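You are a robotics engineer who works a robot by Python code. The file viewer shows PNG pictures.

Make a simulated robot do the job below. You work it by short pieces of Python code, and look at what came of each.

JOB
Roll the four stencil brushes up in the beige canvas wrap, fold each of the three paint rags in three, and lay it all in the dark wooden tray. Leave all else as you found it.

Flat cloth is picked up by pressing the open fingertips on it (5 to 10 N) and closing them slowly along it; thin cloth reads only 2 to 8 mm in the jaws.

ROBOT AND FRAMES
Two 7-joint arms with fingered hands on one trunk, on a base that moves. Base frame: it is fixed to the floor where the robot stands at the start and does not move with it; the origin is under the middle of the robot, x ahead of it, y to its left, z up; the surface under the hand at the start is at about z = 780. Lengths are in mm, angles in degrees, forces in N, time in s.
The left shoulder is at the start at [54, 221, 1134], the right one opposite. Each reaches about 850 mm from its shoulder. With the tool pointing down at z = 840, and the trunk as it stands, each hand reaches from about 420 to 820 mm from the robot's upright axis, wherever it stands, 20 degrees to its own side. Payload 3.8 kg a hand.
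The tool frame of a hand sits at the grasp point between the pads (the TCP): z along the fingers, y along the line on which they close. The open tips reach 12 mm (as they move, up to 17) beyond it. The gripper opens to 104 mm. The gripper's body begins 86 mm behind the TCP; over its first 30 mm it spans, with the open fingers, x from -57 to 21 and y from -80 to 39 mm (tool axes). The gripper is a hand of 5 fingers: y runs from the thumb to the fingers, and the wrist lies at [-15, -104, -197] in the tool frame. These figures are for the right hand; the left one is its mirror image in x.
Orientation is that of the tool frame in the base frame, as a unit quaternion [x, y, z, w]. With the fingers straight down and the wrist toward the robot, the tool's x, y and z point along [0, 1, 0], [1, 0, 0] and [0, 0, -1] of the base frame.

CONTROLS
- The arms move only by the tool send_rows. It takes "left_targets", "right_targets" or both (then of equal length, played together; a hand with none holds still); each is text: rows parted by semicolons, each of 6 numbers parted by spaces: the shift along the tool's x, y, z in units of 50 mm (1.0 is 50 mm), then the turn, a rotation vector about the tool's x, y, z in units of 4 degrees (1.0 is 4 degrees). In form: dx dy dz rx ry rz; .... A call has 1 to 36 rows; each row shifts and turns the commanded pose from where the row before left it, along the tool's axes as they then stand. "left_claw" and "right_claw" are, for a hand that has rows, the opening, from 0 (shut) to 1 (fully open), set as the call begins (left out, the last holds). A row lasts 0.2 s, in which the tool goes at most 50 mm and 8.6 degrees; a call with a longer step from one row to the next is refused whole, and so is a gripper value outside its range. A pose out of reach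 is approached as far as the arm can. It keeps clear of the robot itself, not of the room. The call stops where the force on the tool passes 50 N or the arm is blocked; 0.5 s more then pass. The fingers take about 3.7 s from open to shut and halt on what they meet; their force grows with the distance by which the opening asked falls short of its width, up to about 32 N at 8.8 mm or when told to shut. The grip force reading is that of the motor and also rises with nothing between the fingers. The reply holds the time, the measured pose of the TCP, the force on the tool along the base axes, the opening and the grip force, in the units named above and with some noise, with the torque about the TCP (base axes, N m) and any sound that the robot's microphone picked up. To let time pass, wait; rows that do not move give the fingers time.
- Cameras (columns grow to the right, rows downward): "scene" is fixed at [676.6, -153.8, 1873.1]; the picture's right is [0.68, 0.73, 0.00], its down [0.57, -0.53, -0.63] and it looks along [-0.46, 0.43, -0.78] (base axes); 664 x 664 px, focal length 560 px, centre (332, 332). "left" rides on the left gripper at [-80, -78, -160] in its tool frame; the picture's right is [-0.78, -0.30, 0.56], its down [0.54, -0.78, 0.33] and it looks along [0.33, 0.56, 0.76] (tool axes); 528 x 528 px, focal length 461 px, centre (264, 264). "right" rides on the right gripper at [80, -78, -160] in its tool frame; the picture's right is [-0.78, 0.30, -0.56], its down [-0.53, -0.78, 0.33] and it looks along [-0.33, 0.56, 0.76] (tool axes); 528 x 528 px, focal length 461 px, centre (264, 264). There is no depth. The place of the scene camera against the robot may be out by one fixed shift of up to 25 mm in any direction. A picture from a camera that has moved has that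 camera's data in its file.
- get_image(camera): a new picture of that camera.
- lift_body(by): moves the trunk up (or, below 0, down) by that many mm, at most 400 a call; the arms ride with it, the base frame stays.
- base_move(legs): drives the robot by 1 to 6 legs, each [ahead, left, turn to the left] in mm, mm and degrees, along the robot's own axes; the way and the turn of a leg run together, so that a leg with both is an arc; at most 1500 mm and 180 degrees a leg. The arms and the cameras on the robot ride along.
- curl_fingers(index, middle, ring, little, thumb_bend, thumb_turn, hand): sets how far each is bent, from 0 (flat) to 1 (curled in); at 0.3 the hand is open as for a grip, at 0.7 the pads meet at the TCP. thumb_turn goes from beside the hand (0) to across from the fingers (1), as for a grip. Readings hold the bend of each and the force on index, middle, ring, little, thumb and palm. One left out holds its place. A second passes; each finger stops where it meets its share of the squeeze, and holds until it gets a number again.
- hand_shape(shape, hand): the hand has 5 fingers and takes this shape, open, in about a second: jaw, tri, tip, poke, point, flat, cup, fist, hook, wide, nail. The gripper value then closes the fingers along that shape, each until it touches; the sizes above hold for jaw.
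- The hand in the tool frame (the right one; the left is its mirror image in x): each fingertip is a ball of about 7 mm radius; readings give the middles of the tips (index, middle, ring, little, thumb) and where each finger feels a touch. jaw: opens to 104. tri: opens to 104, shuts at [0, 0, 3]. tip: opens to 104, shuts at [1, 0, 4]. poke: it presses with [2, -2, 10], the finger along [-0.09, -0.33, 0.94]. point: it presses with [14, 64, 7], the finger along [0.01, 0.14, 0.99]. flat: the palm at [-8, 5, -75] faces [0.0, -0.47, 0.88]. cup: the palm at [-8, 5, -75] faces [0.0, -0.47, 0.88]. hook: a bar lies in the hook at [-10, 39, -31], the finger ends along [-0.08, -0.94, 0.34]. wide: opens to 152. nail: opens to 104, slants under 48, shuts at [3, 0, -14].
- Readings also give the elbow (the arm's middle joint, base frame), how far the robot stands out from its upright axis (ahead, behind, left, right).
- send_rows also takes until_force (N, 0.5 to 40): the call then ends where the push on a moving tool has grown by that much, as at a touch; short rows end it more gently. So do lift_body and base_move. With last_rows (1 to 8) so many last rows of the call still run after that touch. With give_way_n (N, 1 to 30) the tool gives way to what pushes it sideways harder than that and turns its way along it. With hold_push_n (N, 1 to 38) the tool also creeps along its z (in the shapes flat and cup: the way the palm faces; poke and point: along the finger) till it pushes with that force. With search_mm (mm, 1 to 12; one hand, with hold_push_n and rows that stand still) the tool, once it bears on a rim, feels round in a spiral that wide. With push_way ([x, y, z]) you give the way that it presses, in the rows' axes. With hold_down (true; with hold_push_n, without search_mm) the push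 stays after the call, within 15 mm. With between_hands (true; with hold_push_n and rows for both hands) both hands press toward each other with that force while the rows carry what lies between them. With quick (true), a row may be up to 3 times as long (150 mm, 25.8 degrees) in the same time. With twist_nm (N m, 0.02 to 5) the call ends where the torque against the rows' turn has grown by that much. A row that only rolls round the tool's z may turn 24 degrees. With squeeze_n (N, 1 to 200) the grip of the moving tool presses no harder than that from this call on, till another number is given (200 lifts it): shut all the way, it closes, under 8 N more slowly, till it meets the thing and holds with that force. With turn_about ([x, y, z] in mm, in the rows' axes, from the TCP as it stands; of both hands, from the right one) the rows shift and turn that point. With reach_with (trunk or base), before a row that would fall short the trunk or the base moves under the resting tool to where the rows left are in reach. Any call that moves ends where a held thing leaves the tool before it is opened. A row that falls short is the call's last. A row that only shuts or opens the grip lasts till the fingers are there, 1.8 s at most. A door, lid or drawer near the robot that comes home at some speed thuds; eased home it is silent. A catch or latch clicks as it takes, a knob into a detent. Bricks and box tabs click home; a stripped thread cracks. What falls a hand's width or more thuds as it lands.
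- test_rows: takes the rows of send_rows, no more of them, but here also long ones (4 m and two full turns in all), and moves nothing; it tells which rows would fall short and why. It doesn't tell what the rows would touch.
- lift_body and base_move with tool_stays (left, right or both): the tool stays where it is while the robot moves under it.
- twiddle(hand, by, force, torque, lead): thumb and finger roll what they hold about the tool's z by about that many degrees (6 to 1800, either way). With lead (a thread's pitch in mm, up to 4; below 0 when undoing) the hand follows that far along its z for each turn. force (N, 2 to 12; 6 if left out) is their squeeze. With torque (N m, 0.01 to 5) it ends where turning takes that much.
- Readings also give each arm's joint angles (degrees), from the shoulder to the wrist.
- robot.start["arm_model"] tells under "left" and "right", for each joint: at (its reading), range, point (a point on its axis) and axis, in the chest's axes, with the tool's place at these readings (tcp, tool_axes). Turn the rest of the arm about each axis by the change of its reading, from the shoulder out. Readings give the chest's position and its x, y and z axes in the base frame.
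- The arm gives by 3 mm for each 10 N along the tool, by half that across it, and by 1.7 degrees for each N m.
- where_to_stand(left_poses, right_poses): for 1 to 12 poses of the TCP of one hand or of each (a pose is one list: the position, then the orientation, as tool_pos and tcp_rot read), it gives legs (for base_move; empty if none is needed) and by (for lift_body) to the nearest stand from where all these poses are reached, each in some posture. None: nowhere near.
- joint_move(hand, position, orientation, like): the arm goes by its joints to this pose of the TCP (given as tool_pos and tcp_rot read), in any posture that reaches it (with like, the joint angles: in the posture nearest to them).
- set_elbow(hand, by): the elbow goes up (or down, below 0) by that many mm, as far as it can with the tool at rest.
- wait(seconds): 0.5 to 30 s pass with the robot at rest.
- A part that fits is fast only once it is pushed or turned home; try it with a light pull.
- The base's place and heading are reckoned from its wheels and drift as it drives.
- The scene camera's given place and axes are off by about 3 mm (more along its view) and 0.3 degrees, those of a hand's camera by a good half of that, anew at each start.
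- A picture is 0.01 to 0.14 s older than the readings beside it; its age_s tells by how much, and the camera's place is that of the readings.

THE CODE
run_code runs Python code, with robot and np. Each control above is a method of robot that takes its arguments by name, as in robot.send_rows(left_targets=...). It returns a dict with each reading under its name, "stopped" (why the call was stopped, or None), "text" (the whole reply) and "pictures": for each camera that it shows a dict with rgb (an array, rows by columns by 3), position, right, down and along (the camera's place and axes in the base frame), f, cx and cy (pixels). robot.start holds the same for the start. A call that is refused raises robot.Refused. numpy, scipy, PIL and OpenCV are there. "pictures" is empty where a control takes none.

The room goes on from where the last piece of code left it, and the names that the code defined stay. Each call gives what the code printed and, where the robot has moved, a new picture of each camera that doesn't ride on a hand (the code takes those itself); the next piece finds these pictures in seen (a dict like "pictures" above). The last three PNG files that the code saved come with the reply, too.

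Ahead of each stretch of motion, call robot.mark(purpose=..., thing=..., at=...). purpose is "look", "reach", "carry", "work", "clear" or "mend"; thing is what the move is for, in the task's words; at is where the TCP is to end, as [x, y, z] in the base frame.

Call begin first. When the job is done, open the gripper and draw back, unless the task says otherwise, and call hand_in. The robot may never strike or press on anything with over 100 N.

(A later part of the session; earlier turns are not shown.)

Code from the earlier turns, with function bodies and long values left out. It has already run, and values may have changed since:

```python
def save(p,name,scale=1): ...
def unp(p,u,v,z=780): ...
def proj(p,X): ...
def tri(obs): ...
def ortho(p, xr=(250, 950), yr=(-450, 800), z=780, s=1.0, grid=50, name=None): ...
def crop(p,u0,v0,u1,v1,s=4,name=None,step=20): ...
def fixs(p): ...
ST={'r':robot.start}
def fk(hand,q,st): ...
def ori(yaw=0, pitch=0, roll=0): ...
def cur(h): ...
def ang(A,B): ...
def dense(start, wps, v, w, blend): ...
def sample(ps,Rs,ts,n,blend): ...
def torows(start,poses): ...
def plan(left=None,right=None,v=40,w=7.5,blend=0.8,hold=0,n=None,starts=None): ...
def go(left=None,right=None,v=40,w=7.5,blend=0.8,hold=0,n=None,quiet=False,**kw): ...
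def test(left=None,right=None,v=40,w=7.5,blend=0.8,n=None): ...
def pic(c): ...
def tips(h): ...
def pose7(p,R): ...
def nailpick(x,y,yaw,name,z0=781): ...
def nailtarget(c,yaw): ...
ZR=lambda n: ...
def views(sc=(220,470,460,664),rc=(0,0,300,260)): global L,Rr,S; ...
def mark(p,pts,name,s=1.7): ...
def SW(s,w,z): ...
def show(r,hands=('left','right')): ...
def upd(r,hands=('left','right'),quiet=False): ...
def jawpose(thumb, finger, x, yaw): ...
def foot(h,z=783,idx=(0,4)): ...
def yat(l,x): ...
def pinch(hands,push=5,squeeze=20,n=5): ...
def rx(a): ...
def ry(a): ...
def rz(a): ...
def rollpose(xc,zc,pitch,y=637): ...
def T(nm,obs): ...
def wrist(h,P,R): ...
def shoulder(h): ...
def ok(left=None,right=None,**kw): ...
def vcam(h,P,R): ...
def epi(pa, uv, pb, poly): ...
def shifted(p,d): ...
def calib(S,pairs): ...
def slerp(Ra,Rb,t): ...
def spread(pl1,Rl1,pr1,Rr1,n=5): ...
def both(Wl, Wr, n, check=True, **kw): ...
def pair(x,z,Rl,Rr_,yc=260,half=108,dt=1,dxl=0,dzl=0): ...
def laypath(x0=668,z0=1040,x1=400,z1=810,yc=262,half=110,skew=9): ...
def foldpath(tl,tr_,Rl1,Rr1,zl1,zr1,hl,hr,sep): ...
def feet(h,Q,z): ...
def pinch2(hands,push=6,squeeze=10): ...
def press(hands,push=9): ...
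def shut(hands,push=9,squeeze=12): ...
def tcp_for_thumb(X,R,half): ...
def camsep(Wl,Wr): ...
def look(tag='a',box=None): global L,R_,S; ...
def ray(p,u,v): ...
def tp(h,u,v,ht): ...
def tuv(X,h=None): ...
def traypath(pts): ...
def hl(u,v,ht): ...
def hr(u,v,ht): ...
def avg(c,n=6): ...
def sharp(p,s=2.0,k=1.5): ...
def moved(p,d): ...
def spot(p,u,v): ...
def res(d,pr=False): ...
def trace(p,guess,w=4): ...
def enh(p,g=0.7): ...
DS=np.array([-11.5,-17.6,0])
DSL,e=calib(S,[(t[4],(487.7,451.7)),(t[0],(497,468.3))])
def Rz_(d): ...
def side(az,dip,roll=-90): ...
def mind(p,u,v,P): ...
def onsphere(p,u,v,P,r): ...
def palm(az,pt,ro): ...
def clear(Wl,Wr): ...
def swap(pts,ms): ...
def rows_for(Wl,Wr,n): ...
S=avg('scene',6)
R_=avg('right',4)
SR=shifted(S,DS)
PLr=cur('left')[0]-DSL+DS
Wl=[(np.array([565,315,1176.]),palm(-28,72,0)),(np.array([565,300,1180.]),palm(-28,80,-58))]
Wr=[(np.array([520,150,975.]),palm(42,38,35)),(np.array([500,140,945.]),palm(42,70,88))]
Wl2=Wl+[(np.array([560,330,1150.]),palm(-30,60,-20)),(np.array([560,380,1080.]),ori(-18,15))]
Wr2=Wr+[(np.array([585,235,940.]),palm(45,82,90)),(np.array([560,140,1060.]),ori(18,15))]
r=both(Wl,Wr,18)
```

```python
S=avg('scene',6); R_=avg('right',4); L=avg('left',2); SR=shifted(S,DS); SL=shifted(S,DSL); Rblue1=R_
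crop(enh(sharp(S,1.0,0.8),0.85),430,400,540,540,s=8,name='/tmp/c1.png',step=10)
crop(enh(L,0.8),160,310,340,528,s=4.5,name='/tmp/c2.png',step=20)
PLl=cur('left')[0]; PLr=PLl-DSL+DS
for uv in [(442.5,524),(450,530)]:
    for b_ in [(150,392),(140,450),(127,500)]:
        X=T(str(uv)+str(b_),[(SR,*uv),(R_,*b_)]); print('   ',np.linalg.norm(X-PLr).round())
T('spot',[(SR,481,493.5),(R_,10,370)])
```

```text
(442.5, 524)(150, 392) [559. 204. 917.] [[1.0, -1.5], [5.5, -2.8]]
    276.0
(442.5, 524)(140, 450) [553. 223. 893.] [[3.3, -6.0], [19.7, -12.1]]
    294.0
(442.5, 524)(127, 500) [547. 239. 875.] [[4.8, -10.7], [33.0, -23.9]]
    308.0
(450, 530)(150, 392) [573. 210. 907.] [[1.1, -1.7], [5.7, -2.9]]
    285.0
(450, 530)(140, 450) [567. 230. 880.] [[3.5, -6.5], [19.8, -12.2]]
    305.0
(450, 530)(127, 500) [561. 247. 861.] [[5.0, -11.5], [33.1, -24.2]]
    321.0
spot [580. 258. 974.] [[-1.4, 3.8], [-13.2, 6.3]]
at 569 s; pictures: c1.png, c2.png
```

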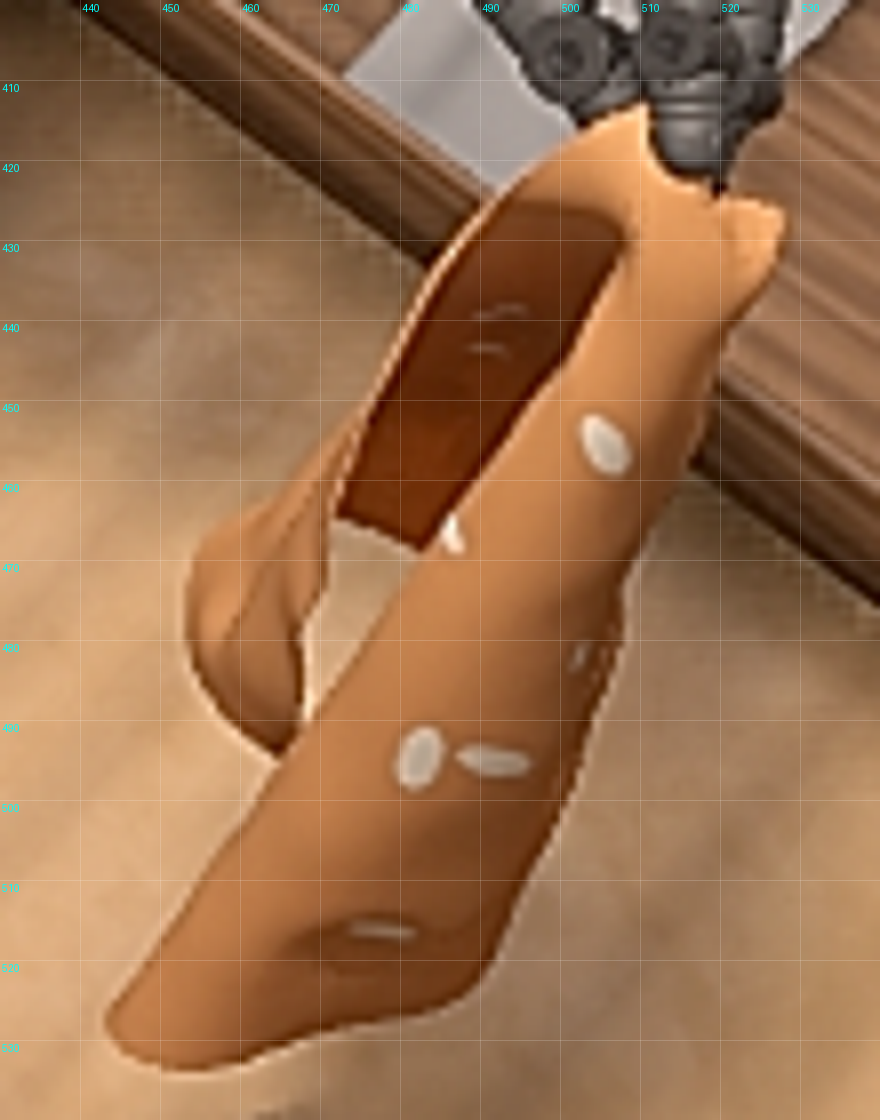

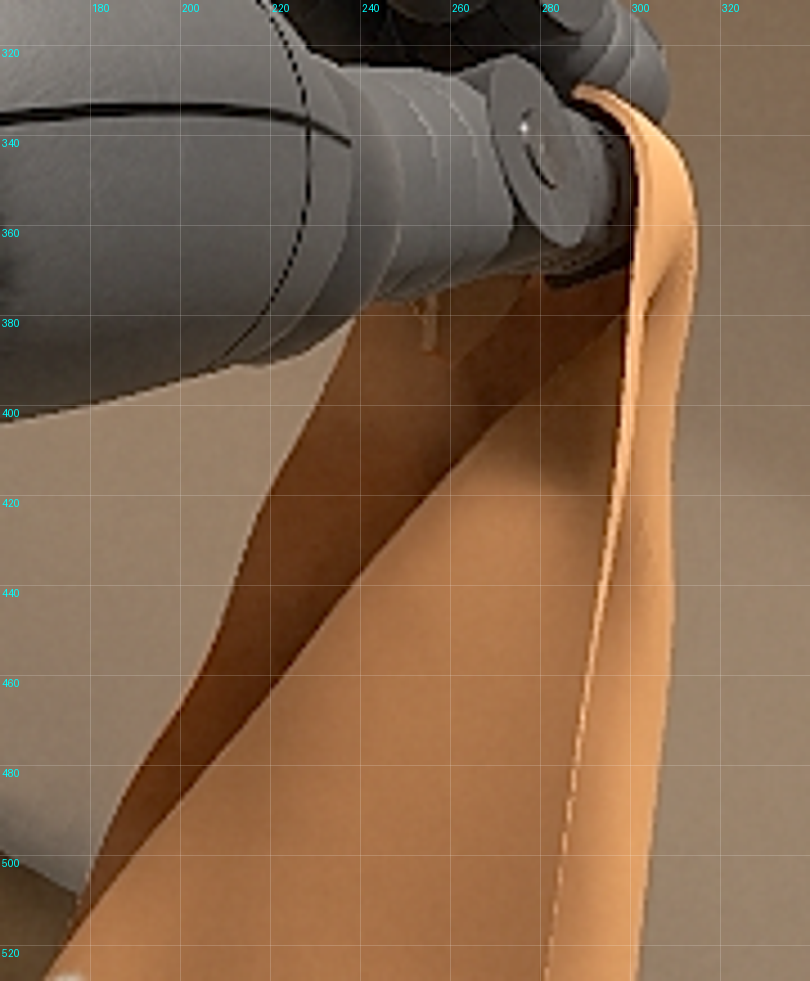

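```python
def epi2(pa,uv,pb,poly,t0=80,t1=1300):
    d=ray(pa,*uv); ts=np.arange(t0,t1,0.5); X=np.array(pa['position'])+ts[:,None]*d; q=proj(pb,X)
    poly=np.array(poly,float); pp=np.concatenate([np.linspace(poly[i],poly[i+1],30) for i in range(len(poly)-1)])
    D=np.linalg.norm(q[:,None]-pp[None],axis=2).min(1); i=D.argmin(); return X[i].round(),round(D[i],1)
sp=[(510,413),(500,418),(490,427),(483,437),(477,450),(472,464),(471,473),(467.5,480),(468,490)]
for uv in [(300,345),(300,380),(295,430),(288,480),(282,527)]:
    X,e=epi2(L,uv,SL,sp,120,450); print(uv,X,e,np.linalg.norm(X-PLl).round(),proj(SL,X).round())
print('scene rays')
for uv in [(472,464),(471,473),(467.5,480),(468,490),(465.5,495),(453,478),(472,465),(483,469)]:
    print(uv,[(r_,onsphere(SR,*uv,PLr,r_).round().tolist()) for r_ in (160,190,220,254,280) if onsphere(SR,*uv,PLr,r_) is not None])
print('main fold');
for uv,r_ in [((507,430),50),((497,448),100),((485,467),150),((468,490),205),((455,510),245),((443,527),280)]: print(uv,onsphere(SR,*uv,PLr,r_))
print(PLr)
```

```text
(300, 345) [ 561.  291. 1186.] 0.1 13.0 [507. 414.]
(300, 380) [ 556.  285. 1175.] 0.1 18.0 [500. 419.]
(295, 430) [ 552.  279. 1158.] 0.1 33.0 [492. 425.]
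(288, 480) [ 549.  273. 1140.] 0.0 50.0 [486. 432.]
(282, 527) [ 550.  268. 1122.] 0.2 67.0 [482. 441.]
scene rays
(472, 464) [(160, [542.0, 272.0, 1021.0]), (190, [537.0, 288.0, 990.0]), (220, [532.0, 304.0, 961.0]), (254, [526.0, 321.0, 929.0]), (280, [522.0, 334.0, 904.0])]
(471, 473) [(160, [551.0, 258.0, 1023.0]), (190, [546.0, 274.0, 990.0]), (220, [541.0, 290.0, 960.0]), (254, [536.0, 307.0, 926.0]), (280, [532.0, 319.0, 901.0])]
(467.5, 480) [(160, [555.0, 242.0, 1027.0]), (190, [550.0, 259.0, 992.0]), (220, [545.0, 275.0, 960.0]), (254, [540.0, 292.0, 926.0]), (280, [536.0, 304.0, 900.0])]
(468, 490) [(160, [567.0, 226.0, 1033.0]), (190, [562.0, 244.0, 995.0]), (220, [557.0, 260.0, 961.0]), (254, [552.0, 278.0, 925.0]), (280, [548.0, 290.0, 899.0])]
(465.5, 495) [(160, [570.0, 214.0, 1040.0]), (190, [565.0, 233.0, 998.0]), (220, [560.0, 249.0, 963.0]), (254, [555.0, 267.0, 926.0]), (280, [551.0, 279.0, 899.0])]
(453, 478) [(160, [539.0, 223.0, 1036.0]), (190, [532.0, 241.0, 998.0]), (220, [526.0, 257.0, 964.0]), (254, [520.0, 274.0, 928.0]), (280, [515.0, 287.0, 902.0])]
(472, 465) [(160, [543.0, 271.0, 1021.0]), (190, [538.0, 287.0, 990.0]), (220, [533.0, 302.0, 961.0]), (254, [528.0, 320.0, 928.0]), (280, [524.0, 332.0, 904.0])]
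(483, 469) [(160, [559.0, 279.0, 1019.0]), (190, [555.0, 296.0, 989.0]), (220, [551.0, 311.0, 960.0]), (254, [546.0, 328.0, 928.0]), (280, [542.0, 341.0, 904.0])]
main fold
(507, 430) [ 561.2  298.1 1129.1]
(497, 448) [ 561.2  292.3 1078.7]
(485, 467) [ 560.8  279.3 1029.3]
(468, 490) [559.3 252.6 977.6]
(455, 510) [561.8 224.4 943.3]
(443, 527) [563.  198.  915.1]
[ 560.02067782  292.28070045 1178.7       ]
at 569 s; pictures: none, as the robot has not moved
```

```python
Rg=palm(55,82,90)
Wr=[(np.array([528,172,1030.]),palm(50,77,89)),(np.array([550,222,1075.]),Rg)]
print(ok(right=Wr),clear([cur('left')]*3,Wr+[(np.array([542,287,1075.]),Rg)]))
robot.mark(purpose='reach',thing='edge of the orange paint rag, down to its corner',at=[542,287,1075])
r=go(right=Wr,v=30,right_claw=0.2); print(r['right_joint angles'])
S=avg('scene',4); R_=avg('right',4); SR=shifted(S,DS)
crop(enh(sharp(S,1.0,0.8),0.85),400,400,540,540,s=7,name='/tmp/c1.png',step=10)
crop(enh(sharp(R_),0.8),0,180,330,528,s=3,name='/tmp/c2.png',step=20)
print([proj(SR,t).round(1) for t in tips('right')[[0,1,4]]])
```

```text
(True, 'every row is in reach') [(183, 7, 7), (131, 0, 0), (87, 7, 7)]
t 570.4 stopped: None
  right [551.0, 221.9, 1075.1] y [ 0.81 -0.58 -0.  ] z [ 0.57  0.81 -0.15] F [0.1, 0.5, 0.0] open 19.1 grip 0.1
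[21.4, 12.3, -11.1, 129.6, 14.0, -55.1, 90.3]
[array([470.9, 482.1]), array([466.7, 486. ]), array([461.5, 462.5])]
at 570 s; pictures: scene, c1.png, c2.png
```

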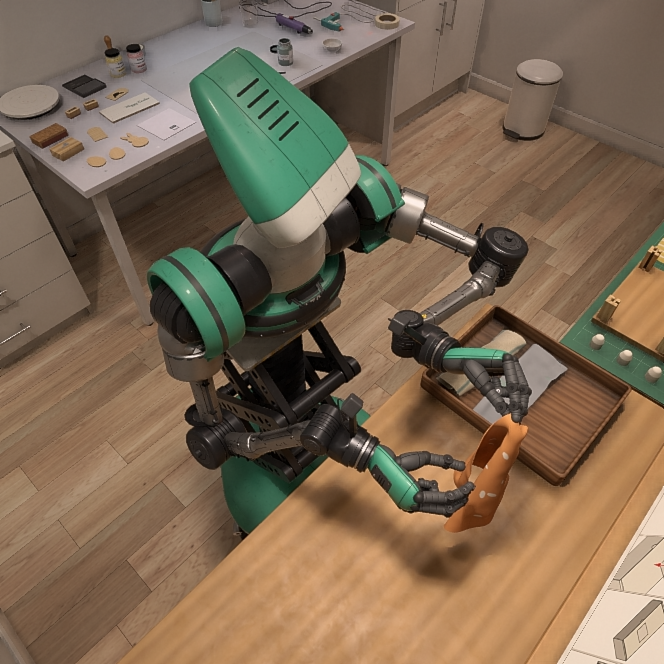

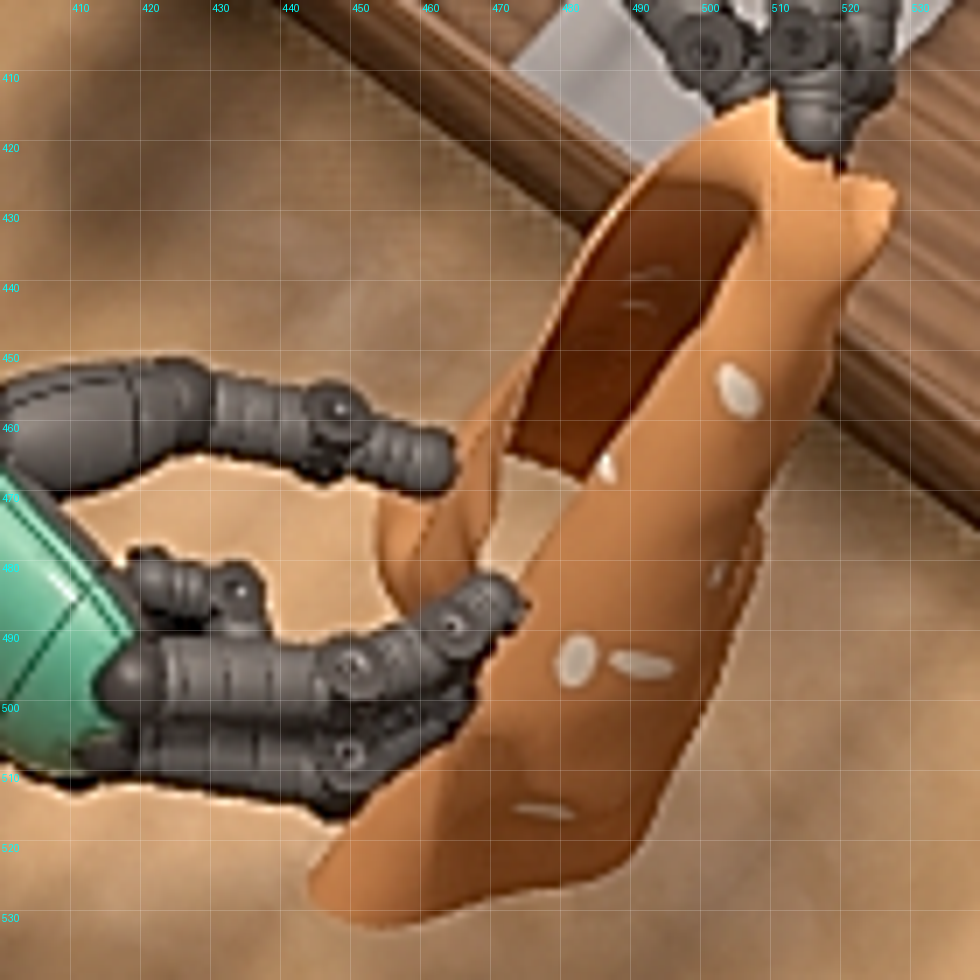

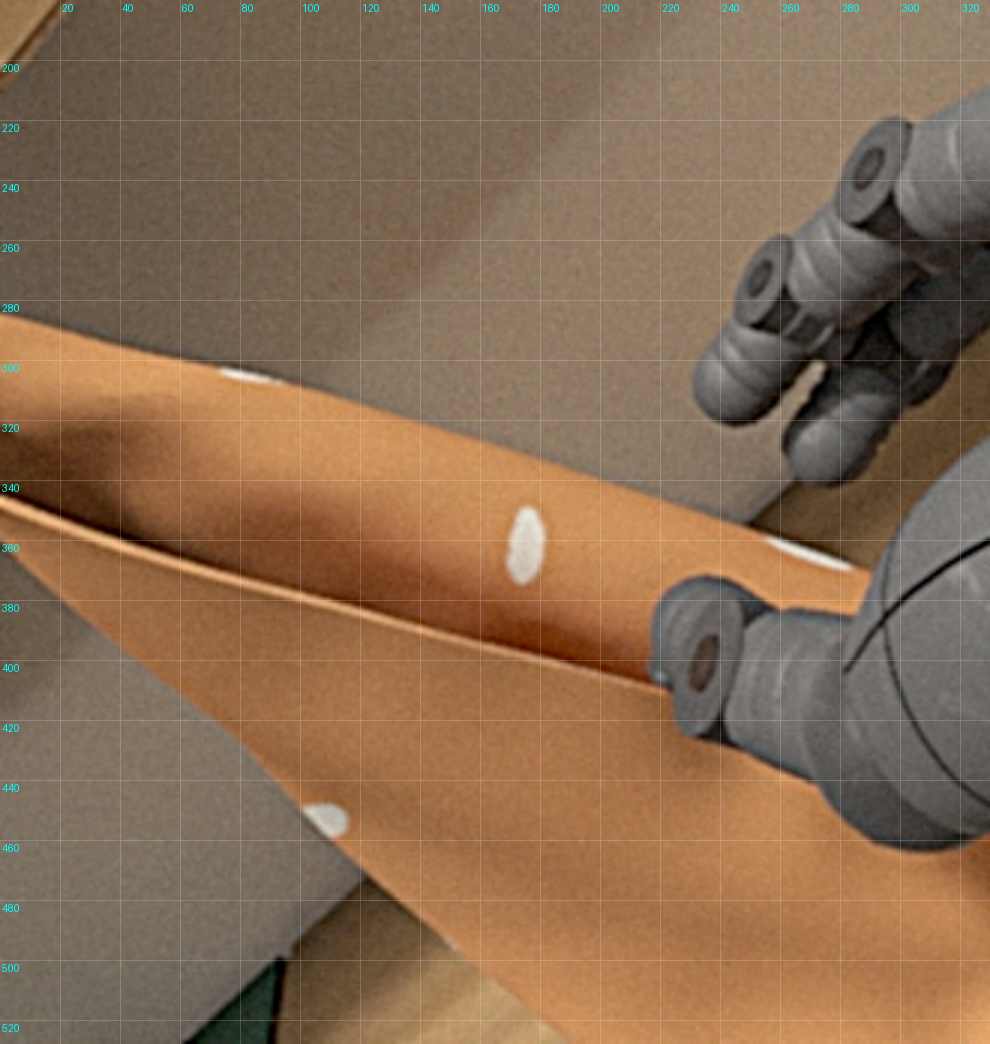

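```python
t=tips('right'); DS,e=calib(S,[(t[4],(460.3,466)),(t[0],(469.7,486.3))]); print(DS,e); SR=shifted(S,DS)
PLr=cur('left')[0]-DSL+DS
for uv in [(2,347),(50,365),(100,379),(150,392),(180,399),(220,410)]:
    X,e=epi2(R_,uv,SR,sp,120,450); print(uv,X,e,np.linalg.norm(X-PLr).round(),proj(SR,X).round())
T('spot fold',[(R_,175.5,361.5),(SR,486.5,467)]); T('spot2',[(R_,270,364),(SR,482,494)]);T('spot3',[(R_,83,305),(SR,505.5,455.5)])
print(PLr,onsphere(SR,465.5,496,PLr,254))
```

```text
[-14.16763711 -11.31410113   0.        ] [-0.   0.3  0.  -0.3]
(2, 347) [ 543.  274. 1151.] 0.2 39.0 [489. 428.]
(50, 365) [ 542.  270. 1134.] 0.2 55.0 [485. 435.]
(100, 379) [ 542.  265. 1116.] 0.0 73.0 [480. 443.]
(150, 392) [ 544.  260. 1097.] 0.2 91.0 [477. 452.]
(180, 399) [ 545.  257. 1084.] 0.2 104.0 [474. 457.]
(220, 410) [ 548.  254. 1064.] 0.1 123.0 [472. 466.]
spot fold [ 568.  258. 1086.] [[1.2, -0.6], [0.2, -0.3]]
spot2 [ 584.  241. 1038.] [[-0.6, 0.2], [-0.1, 0.2]]
spot3 [ 582.  268. 1130.] [[1.0, -0.4], [0.1, -0.2]]
[ 557.55304071  297.36659931 1179.        ] [553.5 271.3 926.4]
at 570 s; pictures: none, as the robot has not moved
```

```python
Wr=[(np.array([543,250,1078.]),Rg),(np.array([541,277,1078.]),Rg)]
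r=go(right=Wr,n=6)
def look2(sb=(420,400,540,540),rb=(100,240,360,500),c='right'):
    global S,R_,L,SR,SL
    S=avg('scene',3); SR=shifted(S,DS); SL=shifted(S,DSL); p=avg(c,3)
    if c=='right': R_=p
    else: L=p
    crop(enh(sharp(S,1.0,0.8),0.85),*sb,s=7,name='/tmp/c1.png',step=10)
    crop(enh(sharp(p) if c=='right' else p,0.75),*rb,s=3.6,name='/tmp/c2.png',step=20)
look2()
```

```text
t 571.9 stopped: None
  right [540.9, 277.2, 1078.0] y [ 0.82 -0.57  0.  ] z [ 0.57  0.81 -0.14] F [0.0, 0.5, -0.1] open 19.1 grip 0.0
at 574 s; pictures: scene, c1.png, c2.png
```

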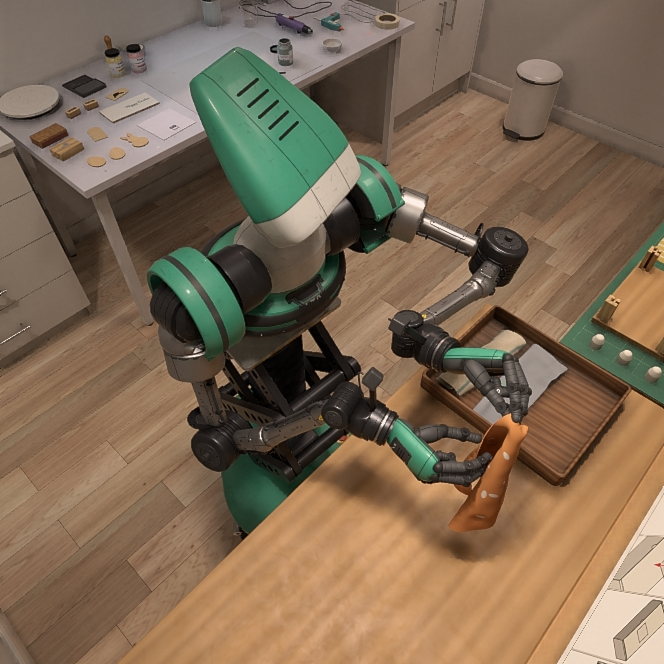

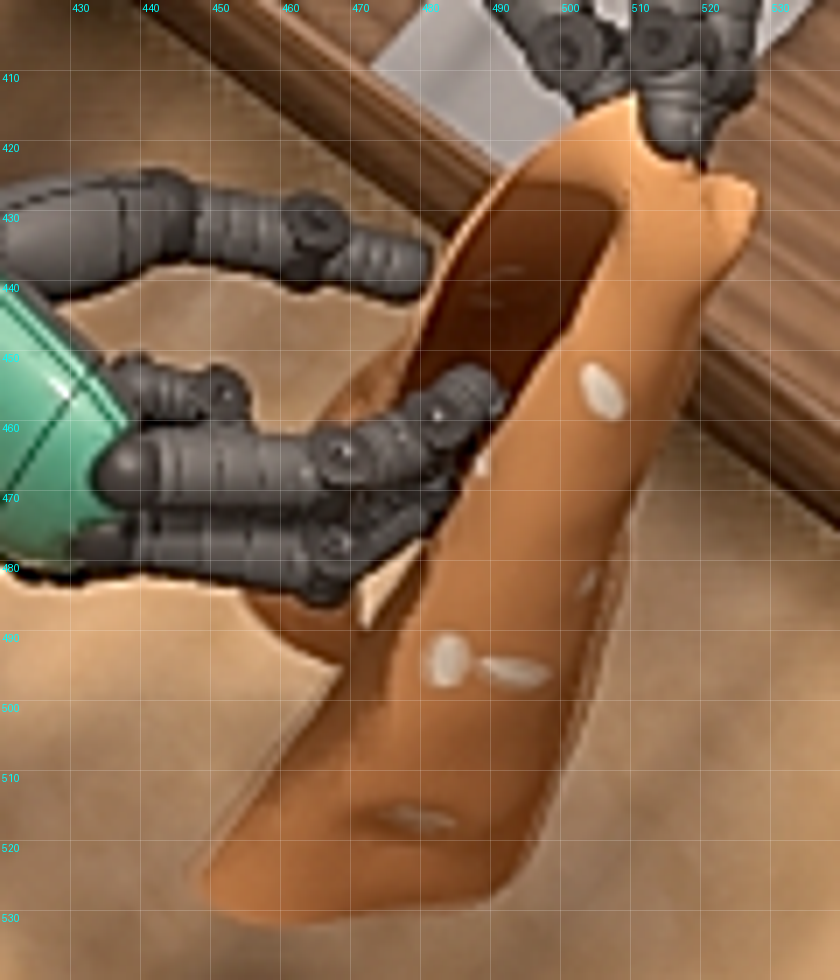

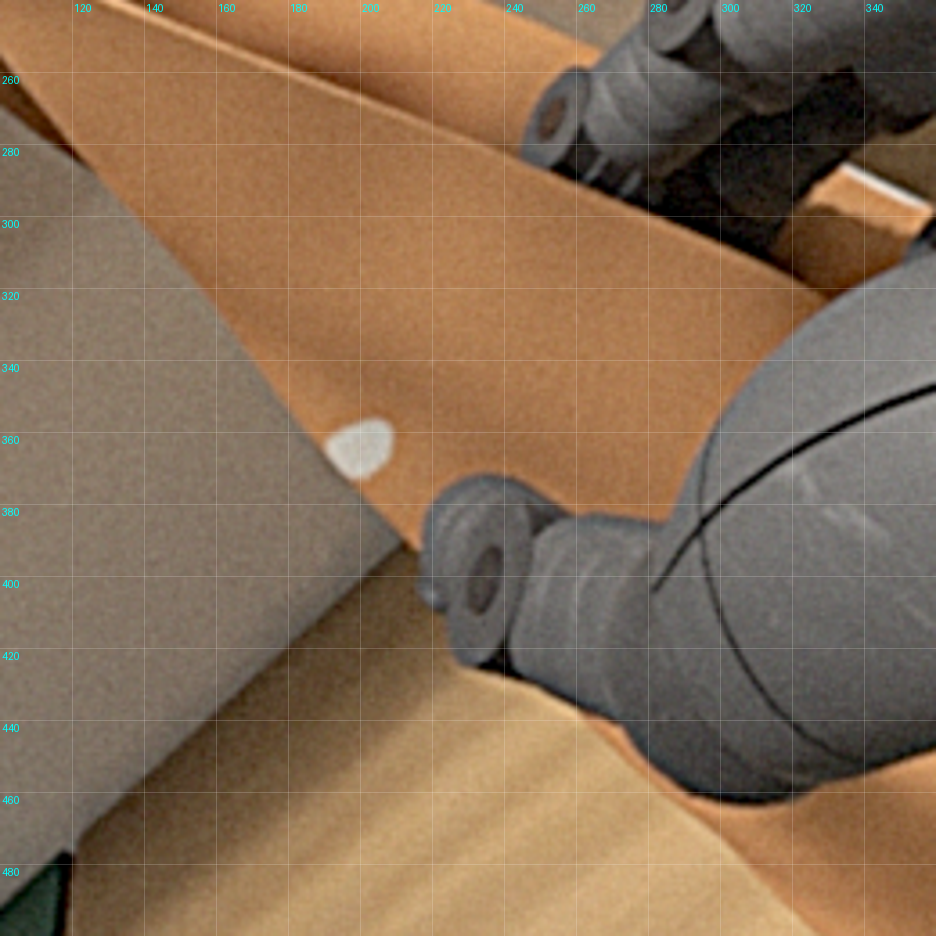

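```python
Wr=[(np.array([539,279,1020.]),palm(66,84,90)),(np.array([536,281,962.]),palm(80,85,90))]
print(ok(right=Wr))
r=go(right=Wr,n=10,until_force=4)
robot.wait(seconds=0.5); look2(sb=(400,400,540,550))
```

```text
(True, 'every row is in reach')
t 579.0 stopped: None
  right [535.8, 280.4, 961.5] y [ 0.99 -0.17 -0.  ] z [ 0.17  0.98 -0.08] F [0.3, 0.6, 0.0] open 19.1 grip 0.1
at 580 s; pictures: scene, c1.png, c2.png
```

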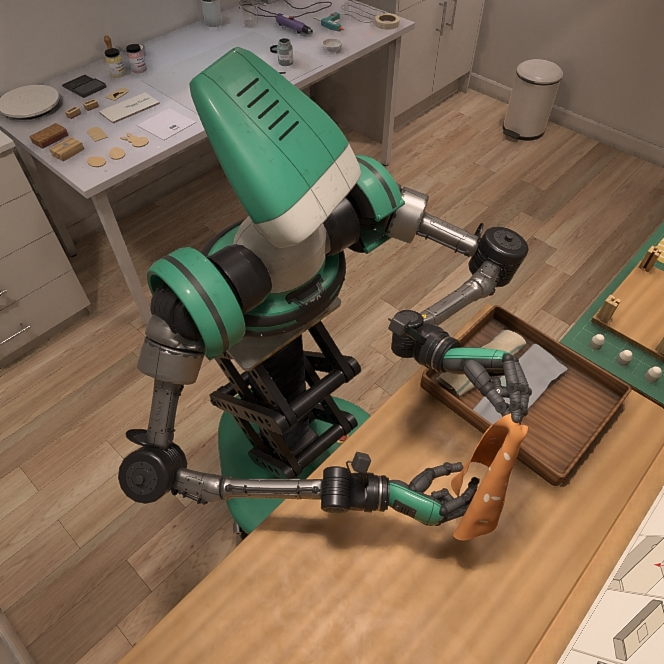

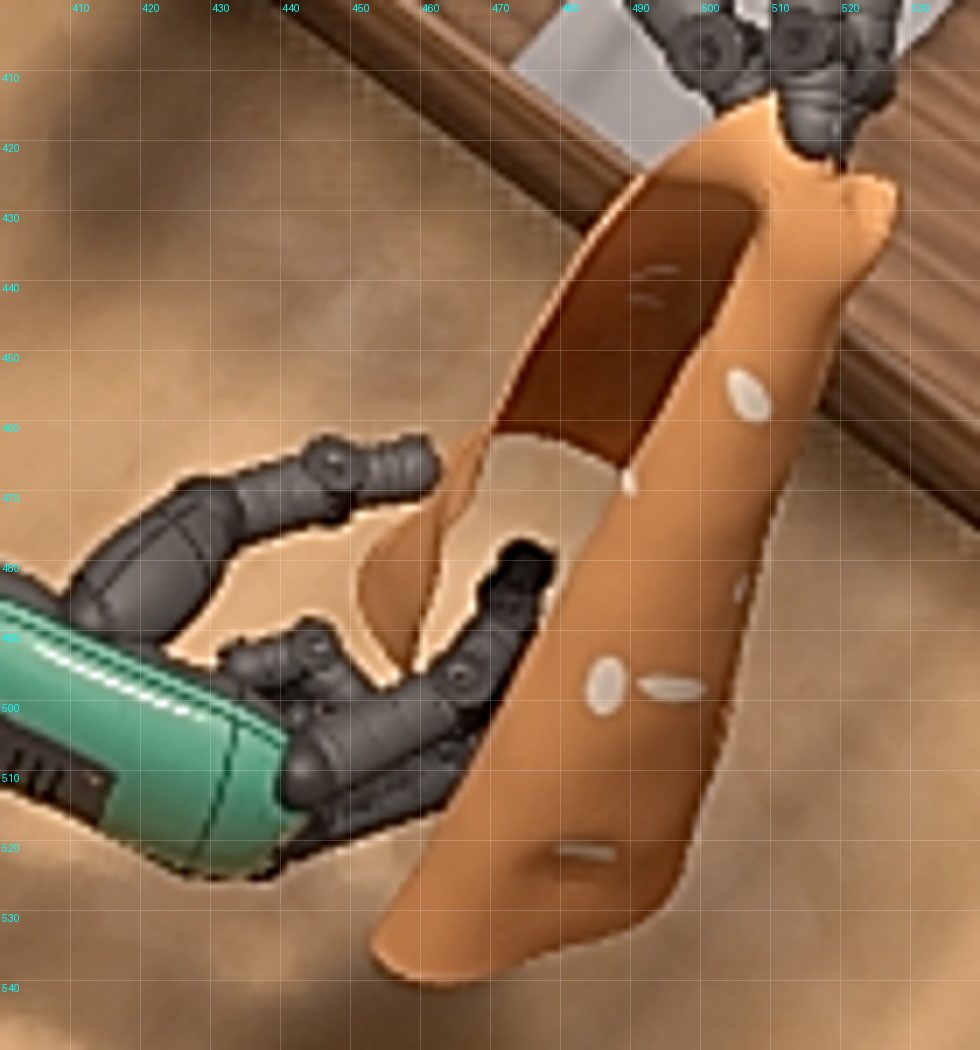

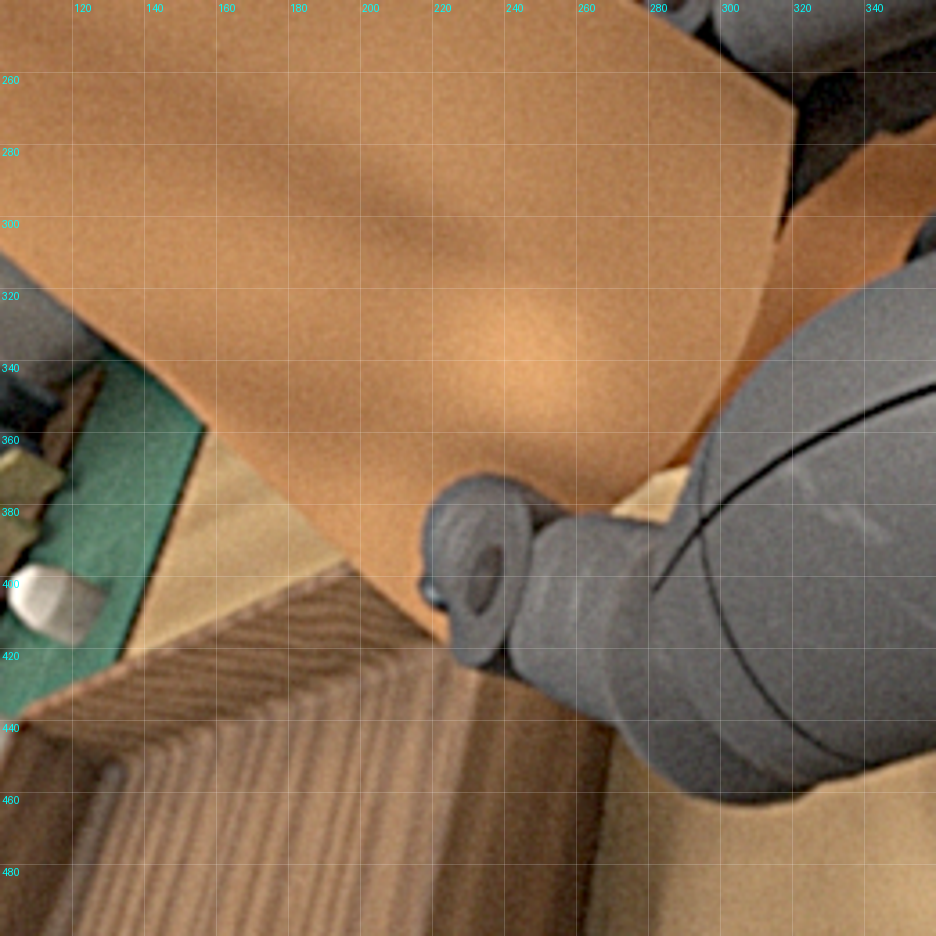

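```python
t=tips('right'); DS2,e=calib(S,[(t[4],(459,466)),(t[0],(475.3,481))]); print(DS2,e); SR=shifted(S,DS2)
PLr=cur('left')[0]-DSL+DS2
C3=T('C3',[(R_,321.5,270),(SR,458.3,496.5)]); print(np.linalg.norm(C3-PLr))
spe=[(470,462),(466,473),(463,477),(462,486),(458.5,496.5)]; spb=[(458.5,496.5),(453,490),(451,484),(453,478)]
for uv in [(275,241),(300,257)]: print('e3',epi2(R_,uv,SR,spe,100,350))
for uv in [(316,305),(306,340),(290,366),(272,380)]: print('e1',epi2(R_,uv,SR,spb,100,350),onsphere(R_,*uv,PLr,np.linalg.norm(C3-PLr)))
print(t.round())
```

```text
[-12.37576527 -14.93776496   0.        ] [ 0.2  0.7 -0.2 -0.6]
C3 [553. 239. 967.] [[-0.4, 0.1], [-0.0, 0.2]]
219.37953241965303
e3 (array([551., 241., 989.]), np.float64(0.1))
e3 (array([552., 240., 977.]), np.float64(0.1))
e1 (array([540., 243., 963.]), np.float64(0.1)) [533.6 237.  968.8]
e1 (array([530., 251., 959.]), np.float64(0.1)) [516.9 235.9 971.8]
e1 (array([525., 262., 955.]), np.float64(0.1)) [508.7 241.  972.3]
e1 (array([520., 269., 956.]), np.float64(3.5)) [508.1 251.7 970. ]
[[555. 282. 970.]
 [553. 280. 952.]
 [519. 226. 941.]
 [517. 218. 931.]
 [518. 286. 961.]]
at 580 s; pictures: none, as the robot has not moved
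```

```python
Wr=[(np.array([536,265,972.]),palm(98,85,90)),(np.array([538,244,980.]),palm(112,85,90))]
print(ok(right=Wr))
robot.mark(purpose='reach',thing='neighbouring corner of the orange paint rag',at=[538,244,980])
r=go(right=Wr,n=7)
robot.wait(seconds=0.5); look2(sb=(410,420,520,550),rb=(130,220,370,460)); print([proj(SR,t).round(1) for t in tips('right')[[0,1,4]]],tips('right').round())
```

```text
(True, 'every row is in reach')
t 581.9 stopped: None
  right [537.9, 244.6, 980.0] y [ 0.93  0.38 -0.  ] z [-0.38  0.92 -0.09] F [0.1, 0.3, -0.6] open 19.0 grip 0.2
[array([466.5, 487.2]), array([463.3, 491.9]), array([444.2, 481.8])] [[553. 256. 988.]
 [552. 254. 971.]
 [552. 190. 960.]
 [555. 182. 950.]
 [520. 240. 979.]]
at 583 s; pictures: scene, c1.png, c2.png
```

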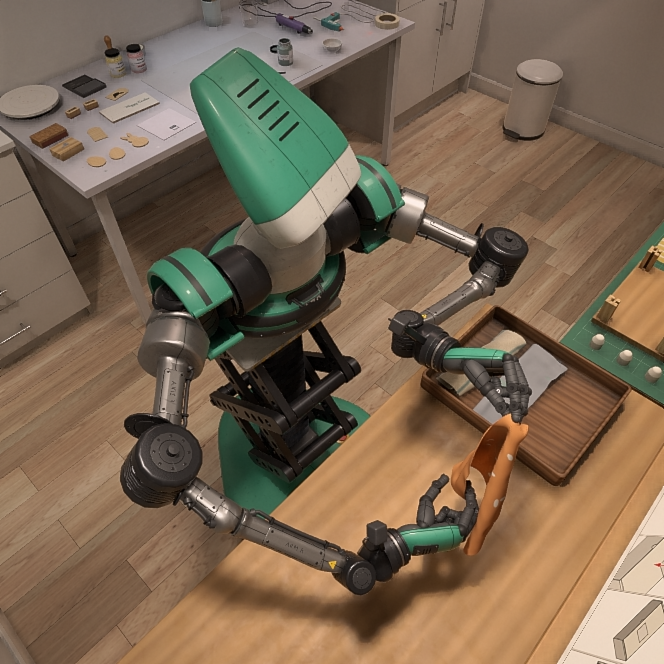

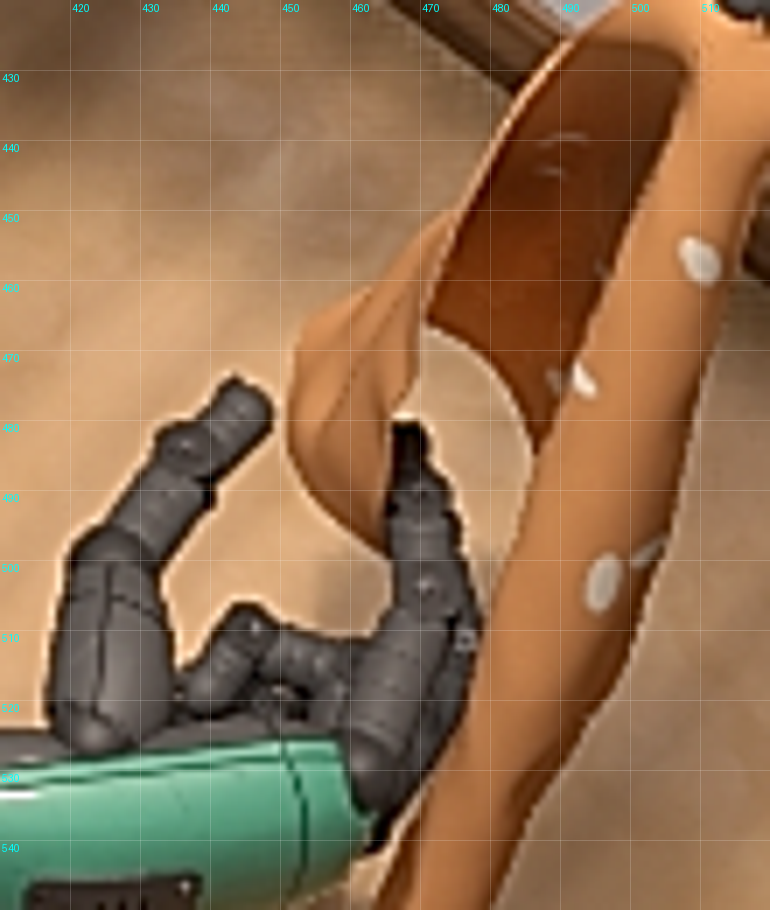

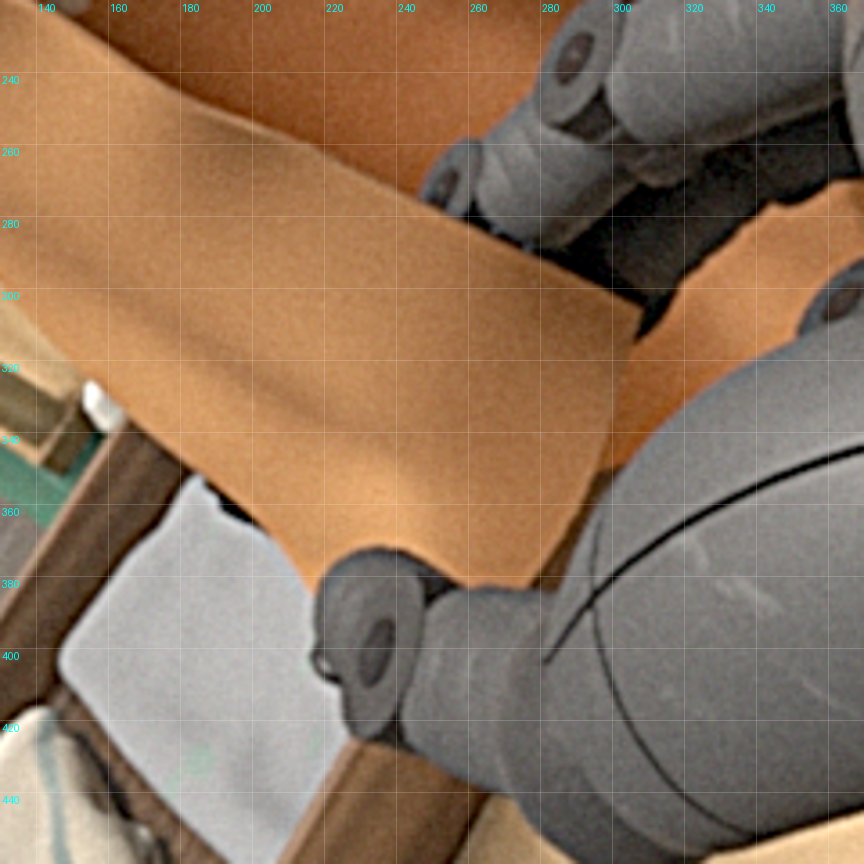

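```python
r=upd(robot.send_rows(right_targets=ZR(4),right_claw=0,squeeze_n=12),['right'])
r=upd(robot.wait(seconds=0.5),['right'],True); print(r['right_fingertips'],r['right_grasp_force'])
look2(sb=(410,420,520,550),rb=(130,220,370,460))
```

```text
t 585.0 stopped: None
  right [537.9, 244.8, 980.0] y [0.93 0.38 0.  ] z [-0.38  0.92 -0.09] F [0.18, 0.28, -0.17] open 0.0 grip 11.9
[[8.4, 2.0, 4.2], [-6.9, 4.2, 5.3], [-24.8, -4.1, -66.1], [-37.4, -4.9, -70.4], [0.0, -8.7, 3.6]] 12.0
at 586 s; pictures: scene, c1.png, c2.png
```

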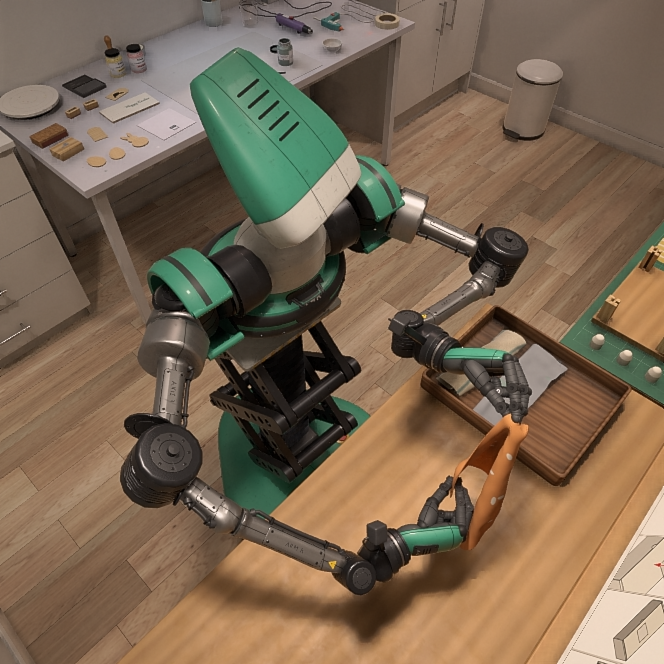

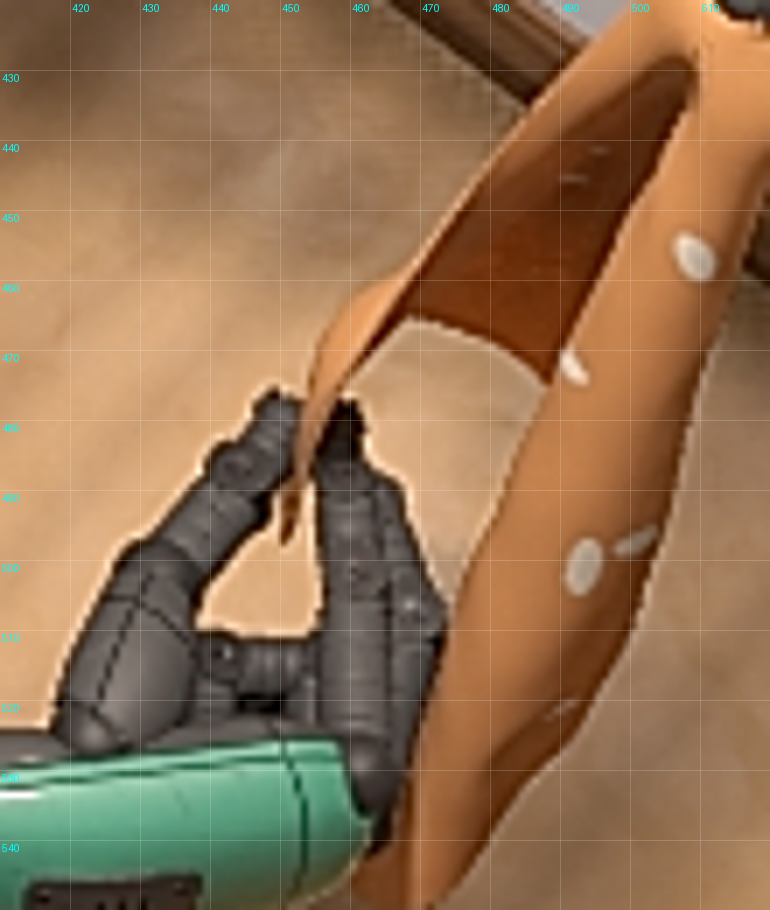

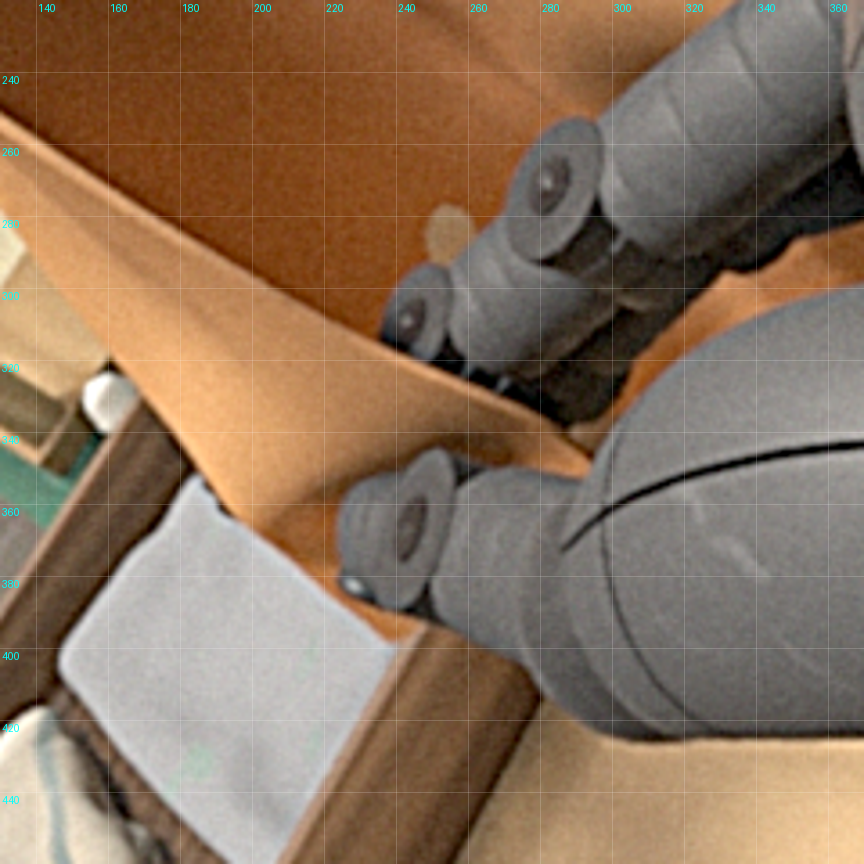

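```python
Wl,Wr=spread(np.array([535,425,1100.]),ori(-16,12),np.array([533,211,1100.]),ori(20,12),n=5)
print(clear(Wl,Wr),[round(np.linalg.norm(a[0]-b[0])) for a,b in zip(Wl,Wr)])
robot.mark(purpose='work',thing='open out the orange paint rag',at=[533,211,1100])
r=both(Wl,Wr,17)
if r is not None:
    print(r['left_joint angles'],r['right_joint angles'],r['left_fingertips'],r['right_fingertips'])
    robot.wait(seconds=1.0); look(box=(330,320,620,610))
```

```text
[(194, 0, 1), (191, 0, 1), (193, 0, 1), (181, 7, 7), (130, 7, 7)] [206, 205, 206, 209, 214]
right hand would fall short: row 11, 12, 13, 14, 15, 16, 17 (row 11: joint 3, 7 at its end (1 is at the shoulder); short by 7.0 mm and 4.0 degrees; another posture of the arm reaches the last pose; with reach_with the robot looks for a place from which the rows are in reach)
at 586 s; pictures: scene
```

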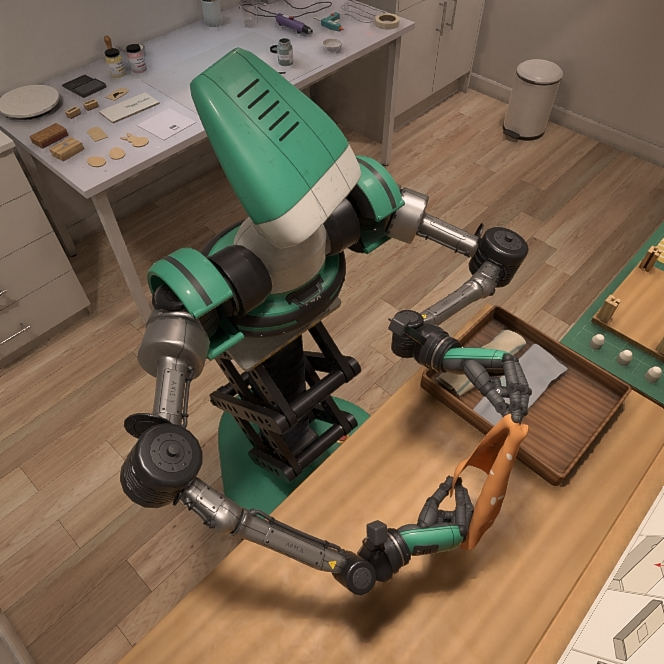

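```python
print(ST['r']['right_joint angles'],ST['r']['right_elbow'])
Wl,Wr=spread(np.array([535,425,1100.]),ori(-16,12),np.array([533,211,1100.]),ori(20,12),n=5)
cands={'a':[palm(85,85,88),palm(58,76,72),palm(38,55,45),palm(26,30,18),ori(20,12)],
       'b':[palm(85,92,85),palm(55,85,65),palm(32,62,40),palm(22,34,16),ori(20,12)],
       'c':[palm(80,85,90),palm(48,78,80),palm(30,58,52),palm(22,32,22),ori(20,12)]}
for nm,Rs in cands.items():
    W2=[(w[0],R) for w,R in zip(Wr,Rs)]
    ext=[(np.array([470,211,830.]),ori(10,25),3)]
    print(nm,clear(Wl,W2),robot.test_rows(**rows_for(None,W2+ext,30))['text'].split('\n')[0][:160])
```

```text
[104.1, 45.8, -124.4, 81.9, 31.8, 48.4, 140.4] [255.1, -102.0, 1141.0]
a [(206, 0, 0), (205, 0, 0), (195, 7, 7), (151, 7, 7), (130, 7, 7)] every row is in reach
b [(206, 0, 0), (205, 0, 0), (206, 0, 0), (152, 7, 7), (130, 7, 7)] every row is in reach
c [(206, 0, 0), (205, 0, 0), (173, 7, 7), (137, 7, 7), (130, 7, 7)] every row is in reach
at 586 s; pictures: scene
```

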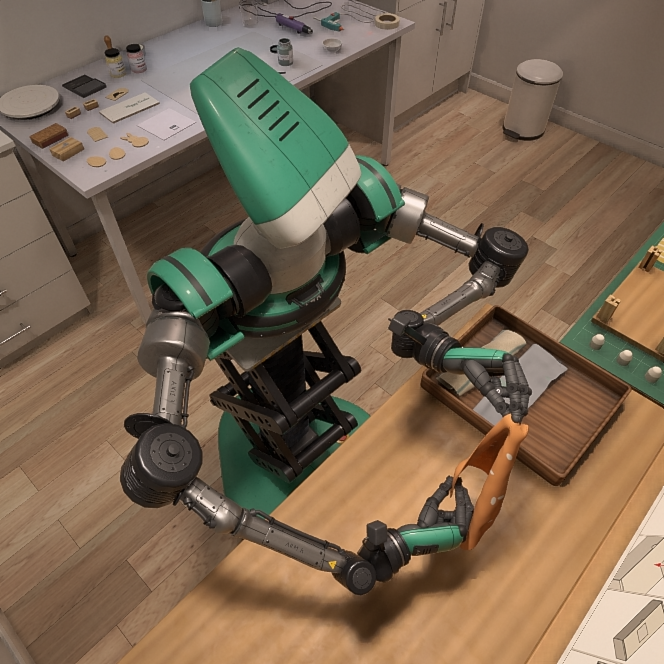

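```python
W2=[(w[0],R) for w,R in zip(Wr,cands['a'])]
robot.mark(purpose='work',thing='open out the orange paint rag',at=[533,211,1100])
r=both(Wl,W2,20)
if r is not None:
    print(r['left_joint angles'],r['right_joint angles'],r['left_fingertips'],r['right_fingertips'])
    r=upd(robot.wait(seconds=1.0)); look(box=(330,320,620,610))
```

```text
t 590.8 stopped: None
  left [535.2, 425.0, 1099.4] y [ 0.94 -0.27  0.21] z [ 0.2  -0.06 -0.98] F [-0.9, -0.1, 0.6] open 0.0 grip 12.0
  right [533.2, 210.1, 1100.7] y [0.92 0.34 0.21] z [ 0.19  0.07 -0.98] F [-0.1, 0.7, -0.2] open 0.0 grip 12.1
[106.2, 53.9, -75.4, 115.3, 66.8, -73.2, 49.3] [77.7, 38.3, -41.6, 112.6, 54.7, -88.9, 33.4] [[-9.1, 5.0, 4.8], [8.1, 1.3, 4.8], [25.2, -4.0, -65.2], [37.7, -5.4, -71.1], [-2.3, -2.5, 3.2]] [[8.4, 2.0, 4.2], [-6.9, 4.2, 5.3], [-24.8, -4.1, -66.1], [-37.4, -4.9, -70.4], [0.0, -8.7, 3.6]]
t 592.1 stopped: None
  left [535.1, 425.0, 1099.6] y [ 0.94 -0.27  0.21] z [ 0.2  -0.07 -0.98] F [-0.64, -0.07, 0.18] open 0.0 grip 11.8
  right [533.2, 210.1, 1100.6] y [0.92 0.34 0.21] z [ 0.19  0.07 -0.98] F [-0.3, 0.42, -0.12] open 0.0 grip 12.0
at 593 s; pictures: scene, s.png, h.png
```

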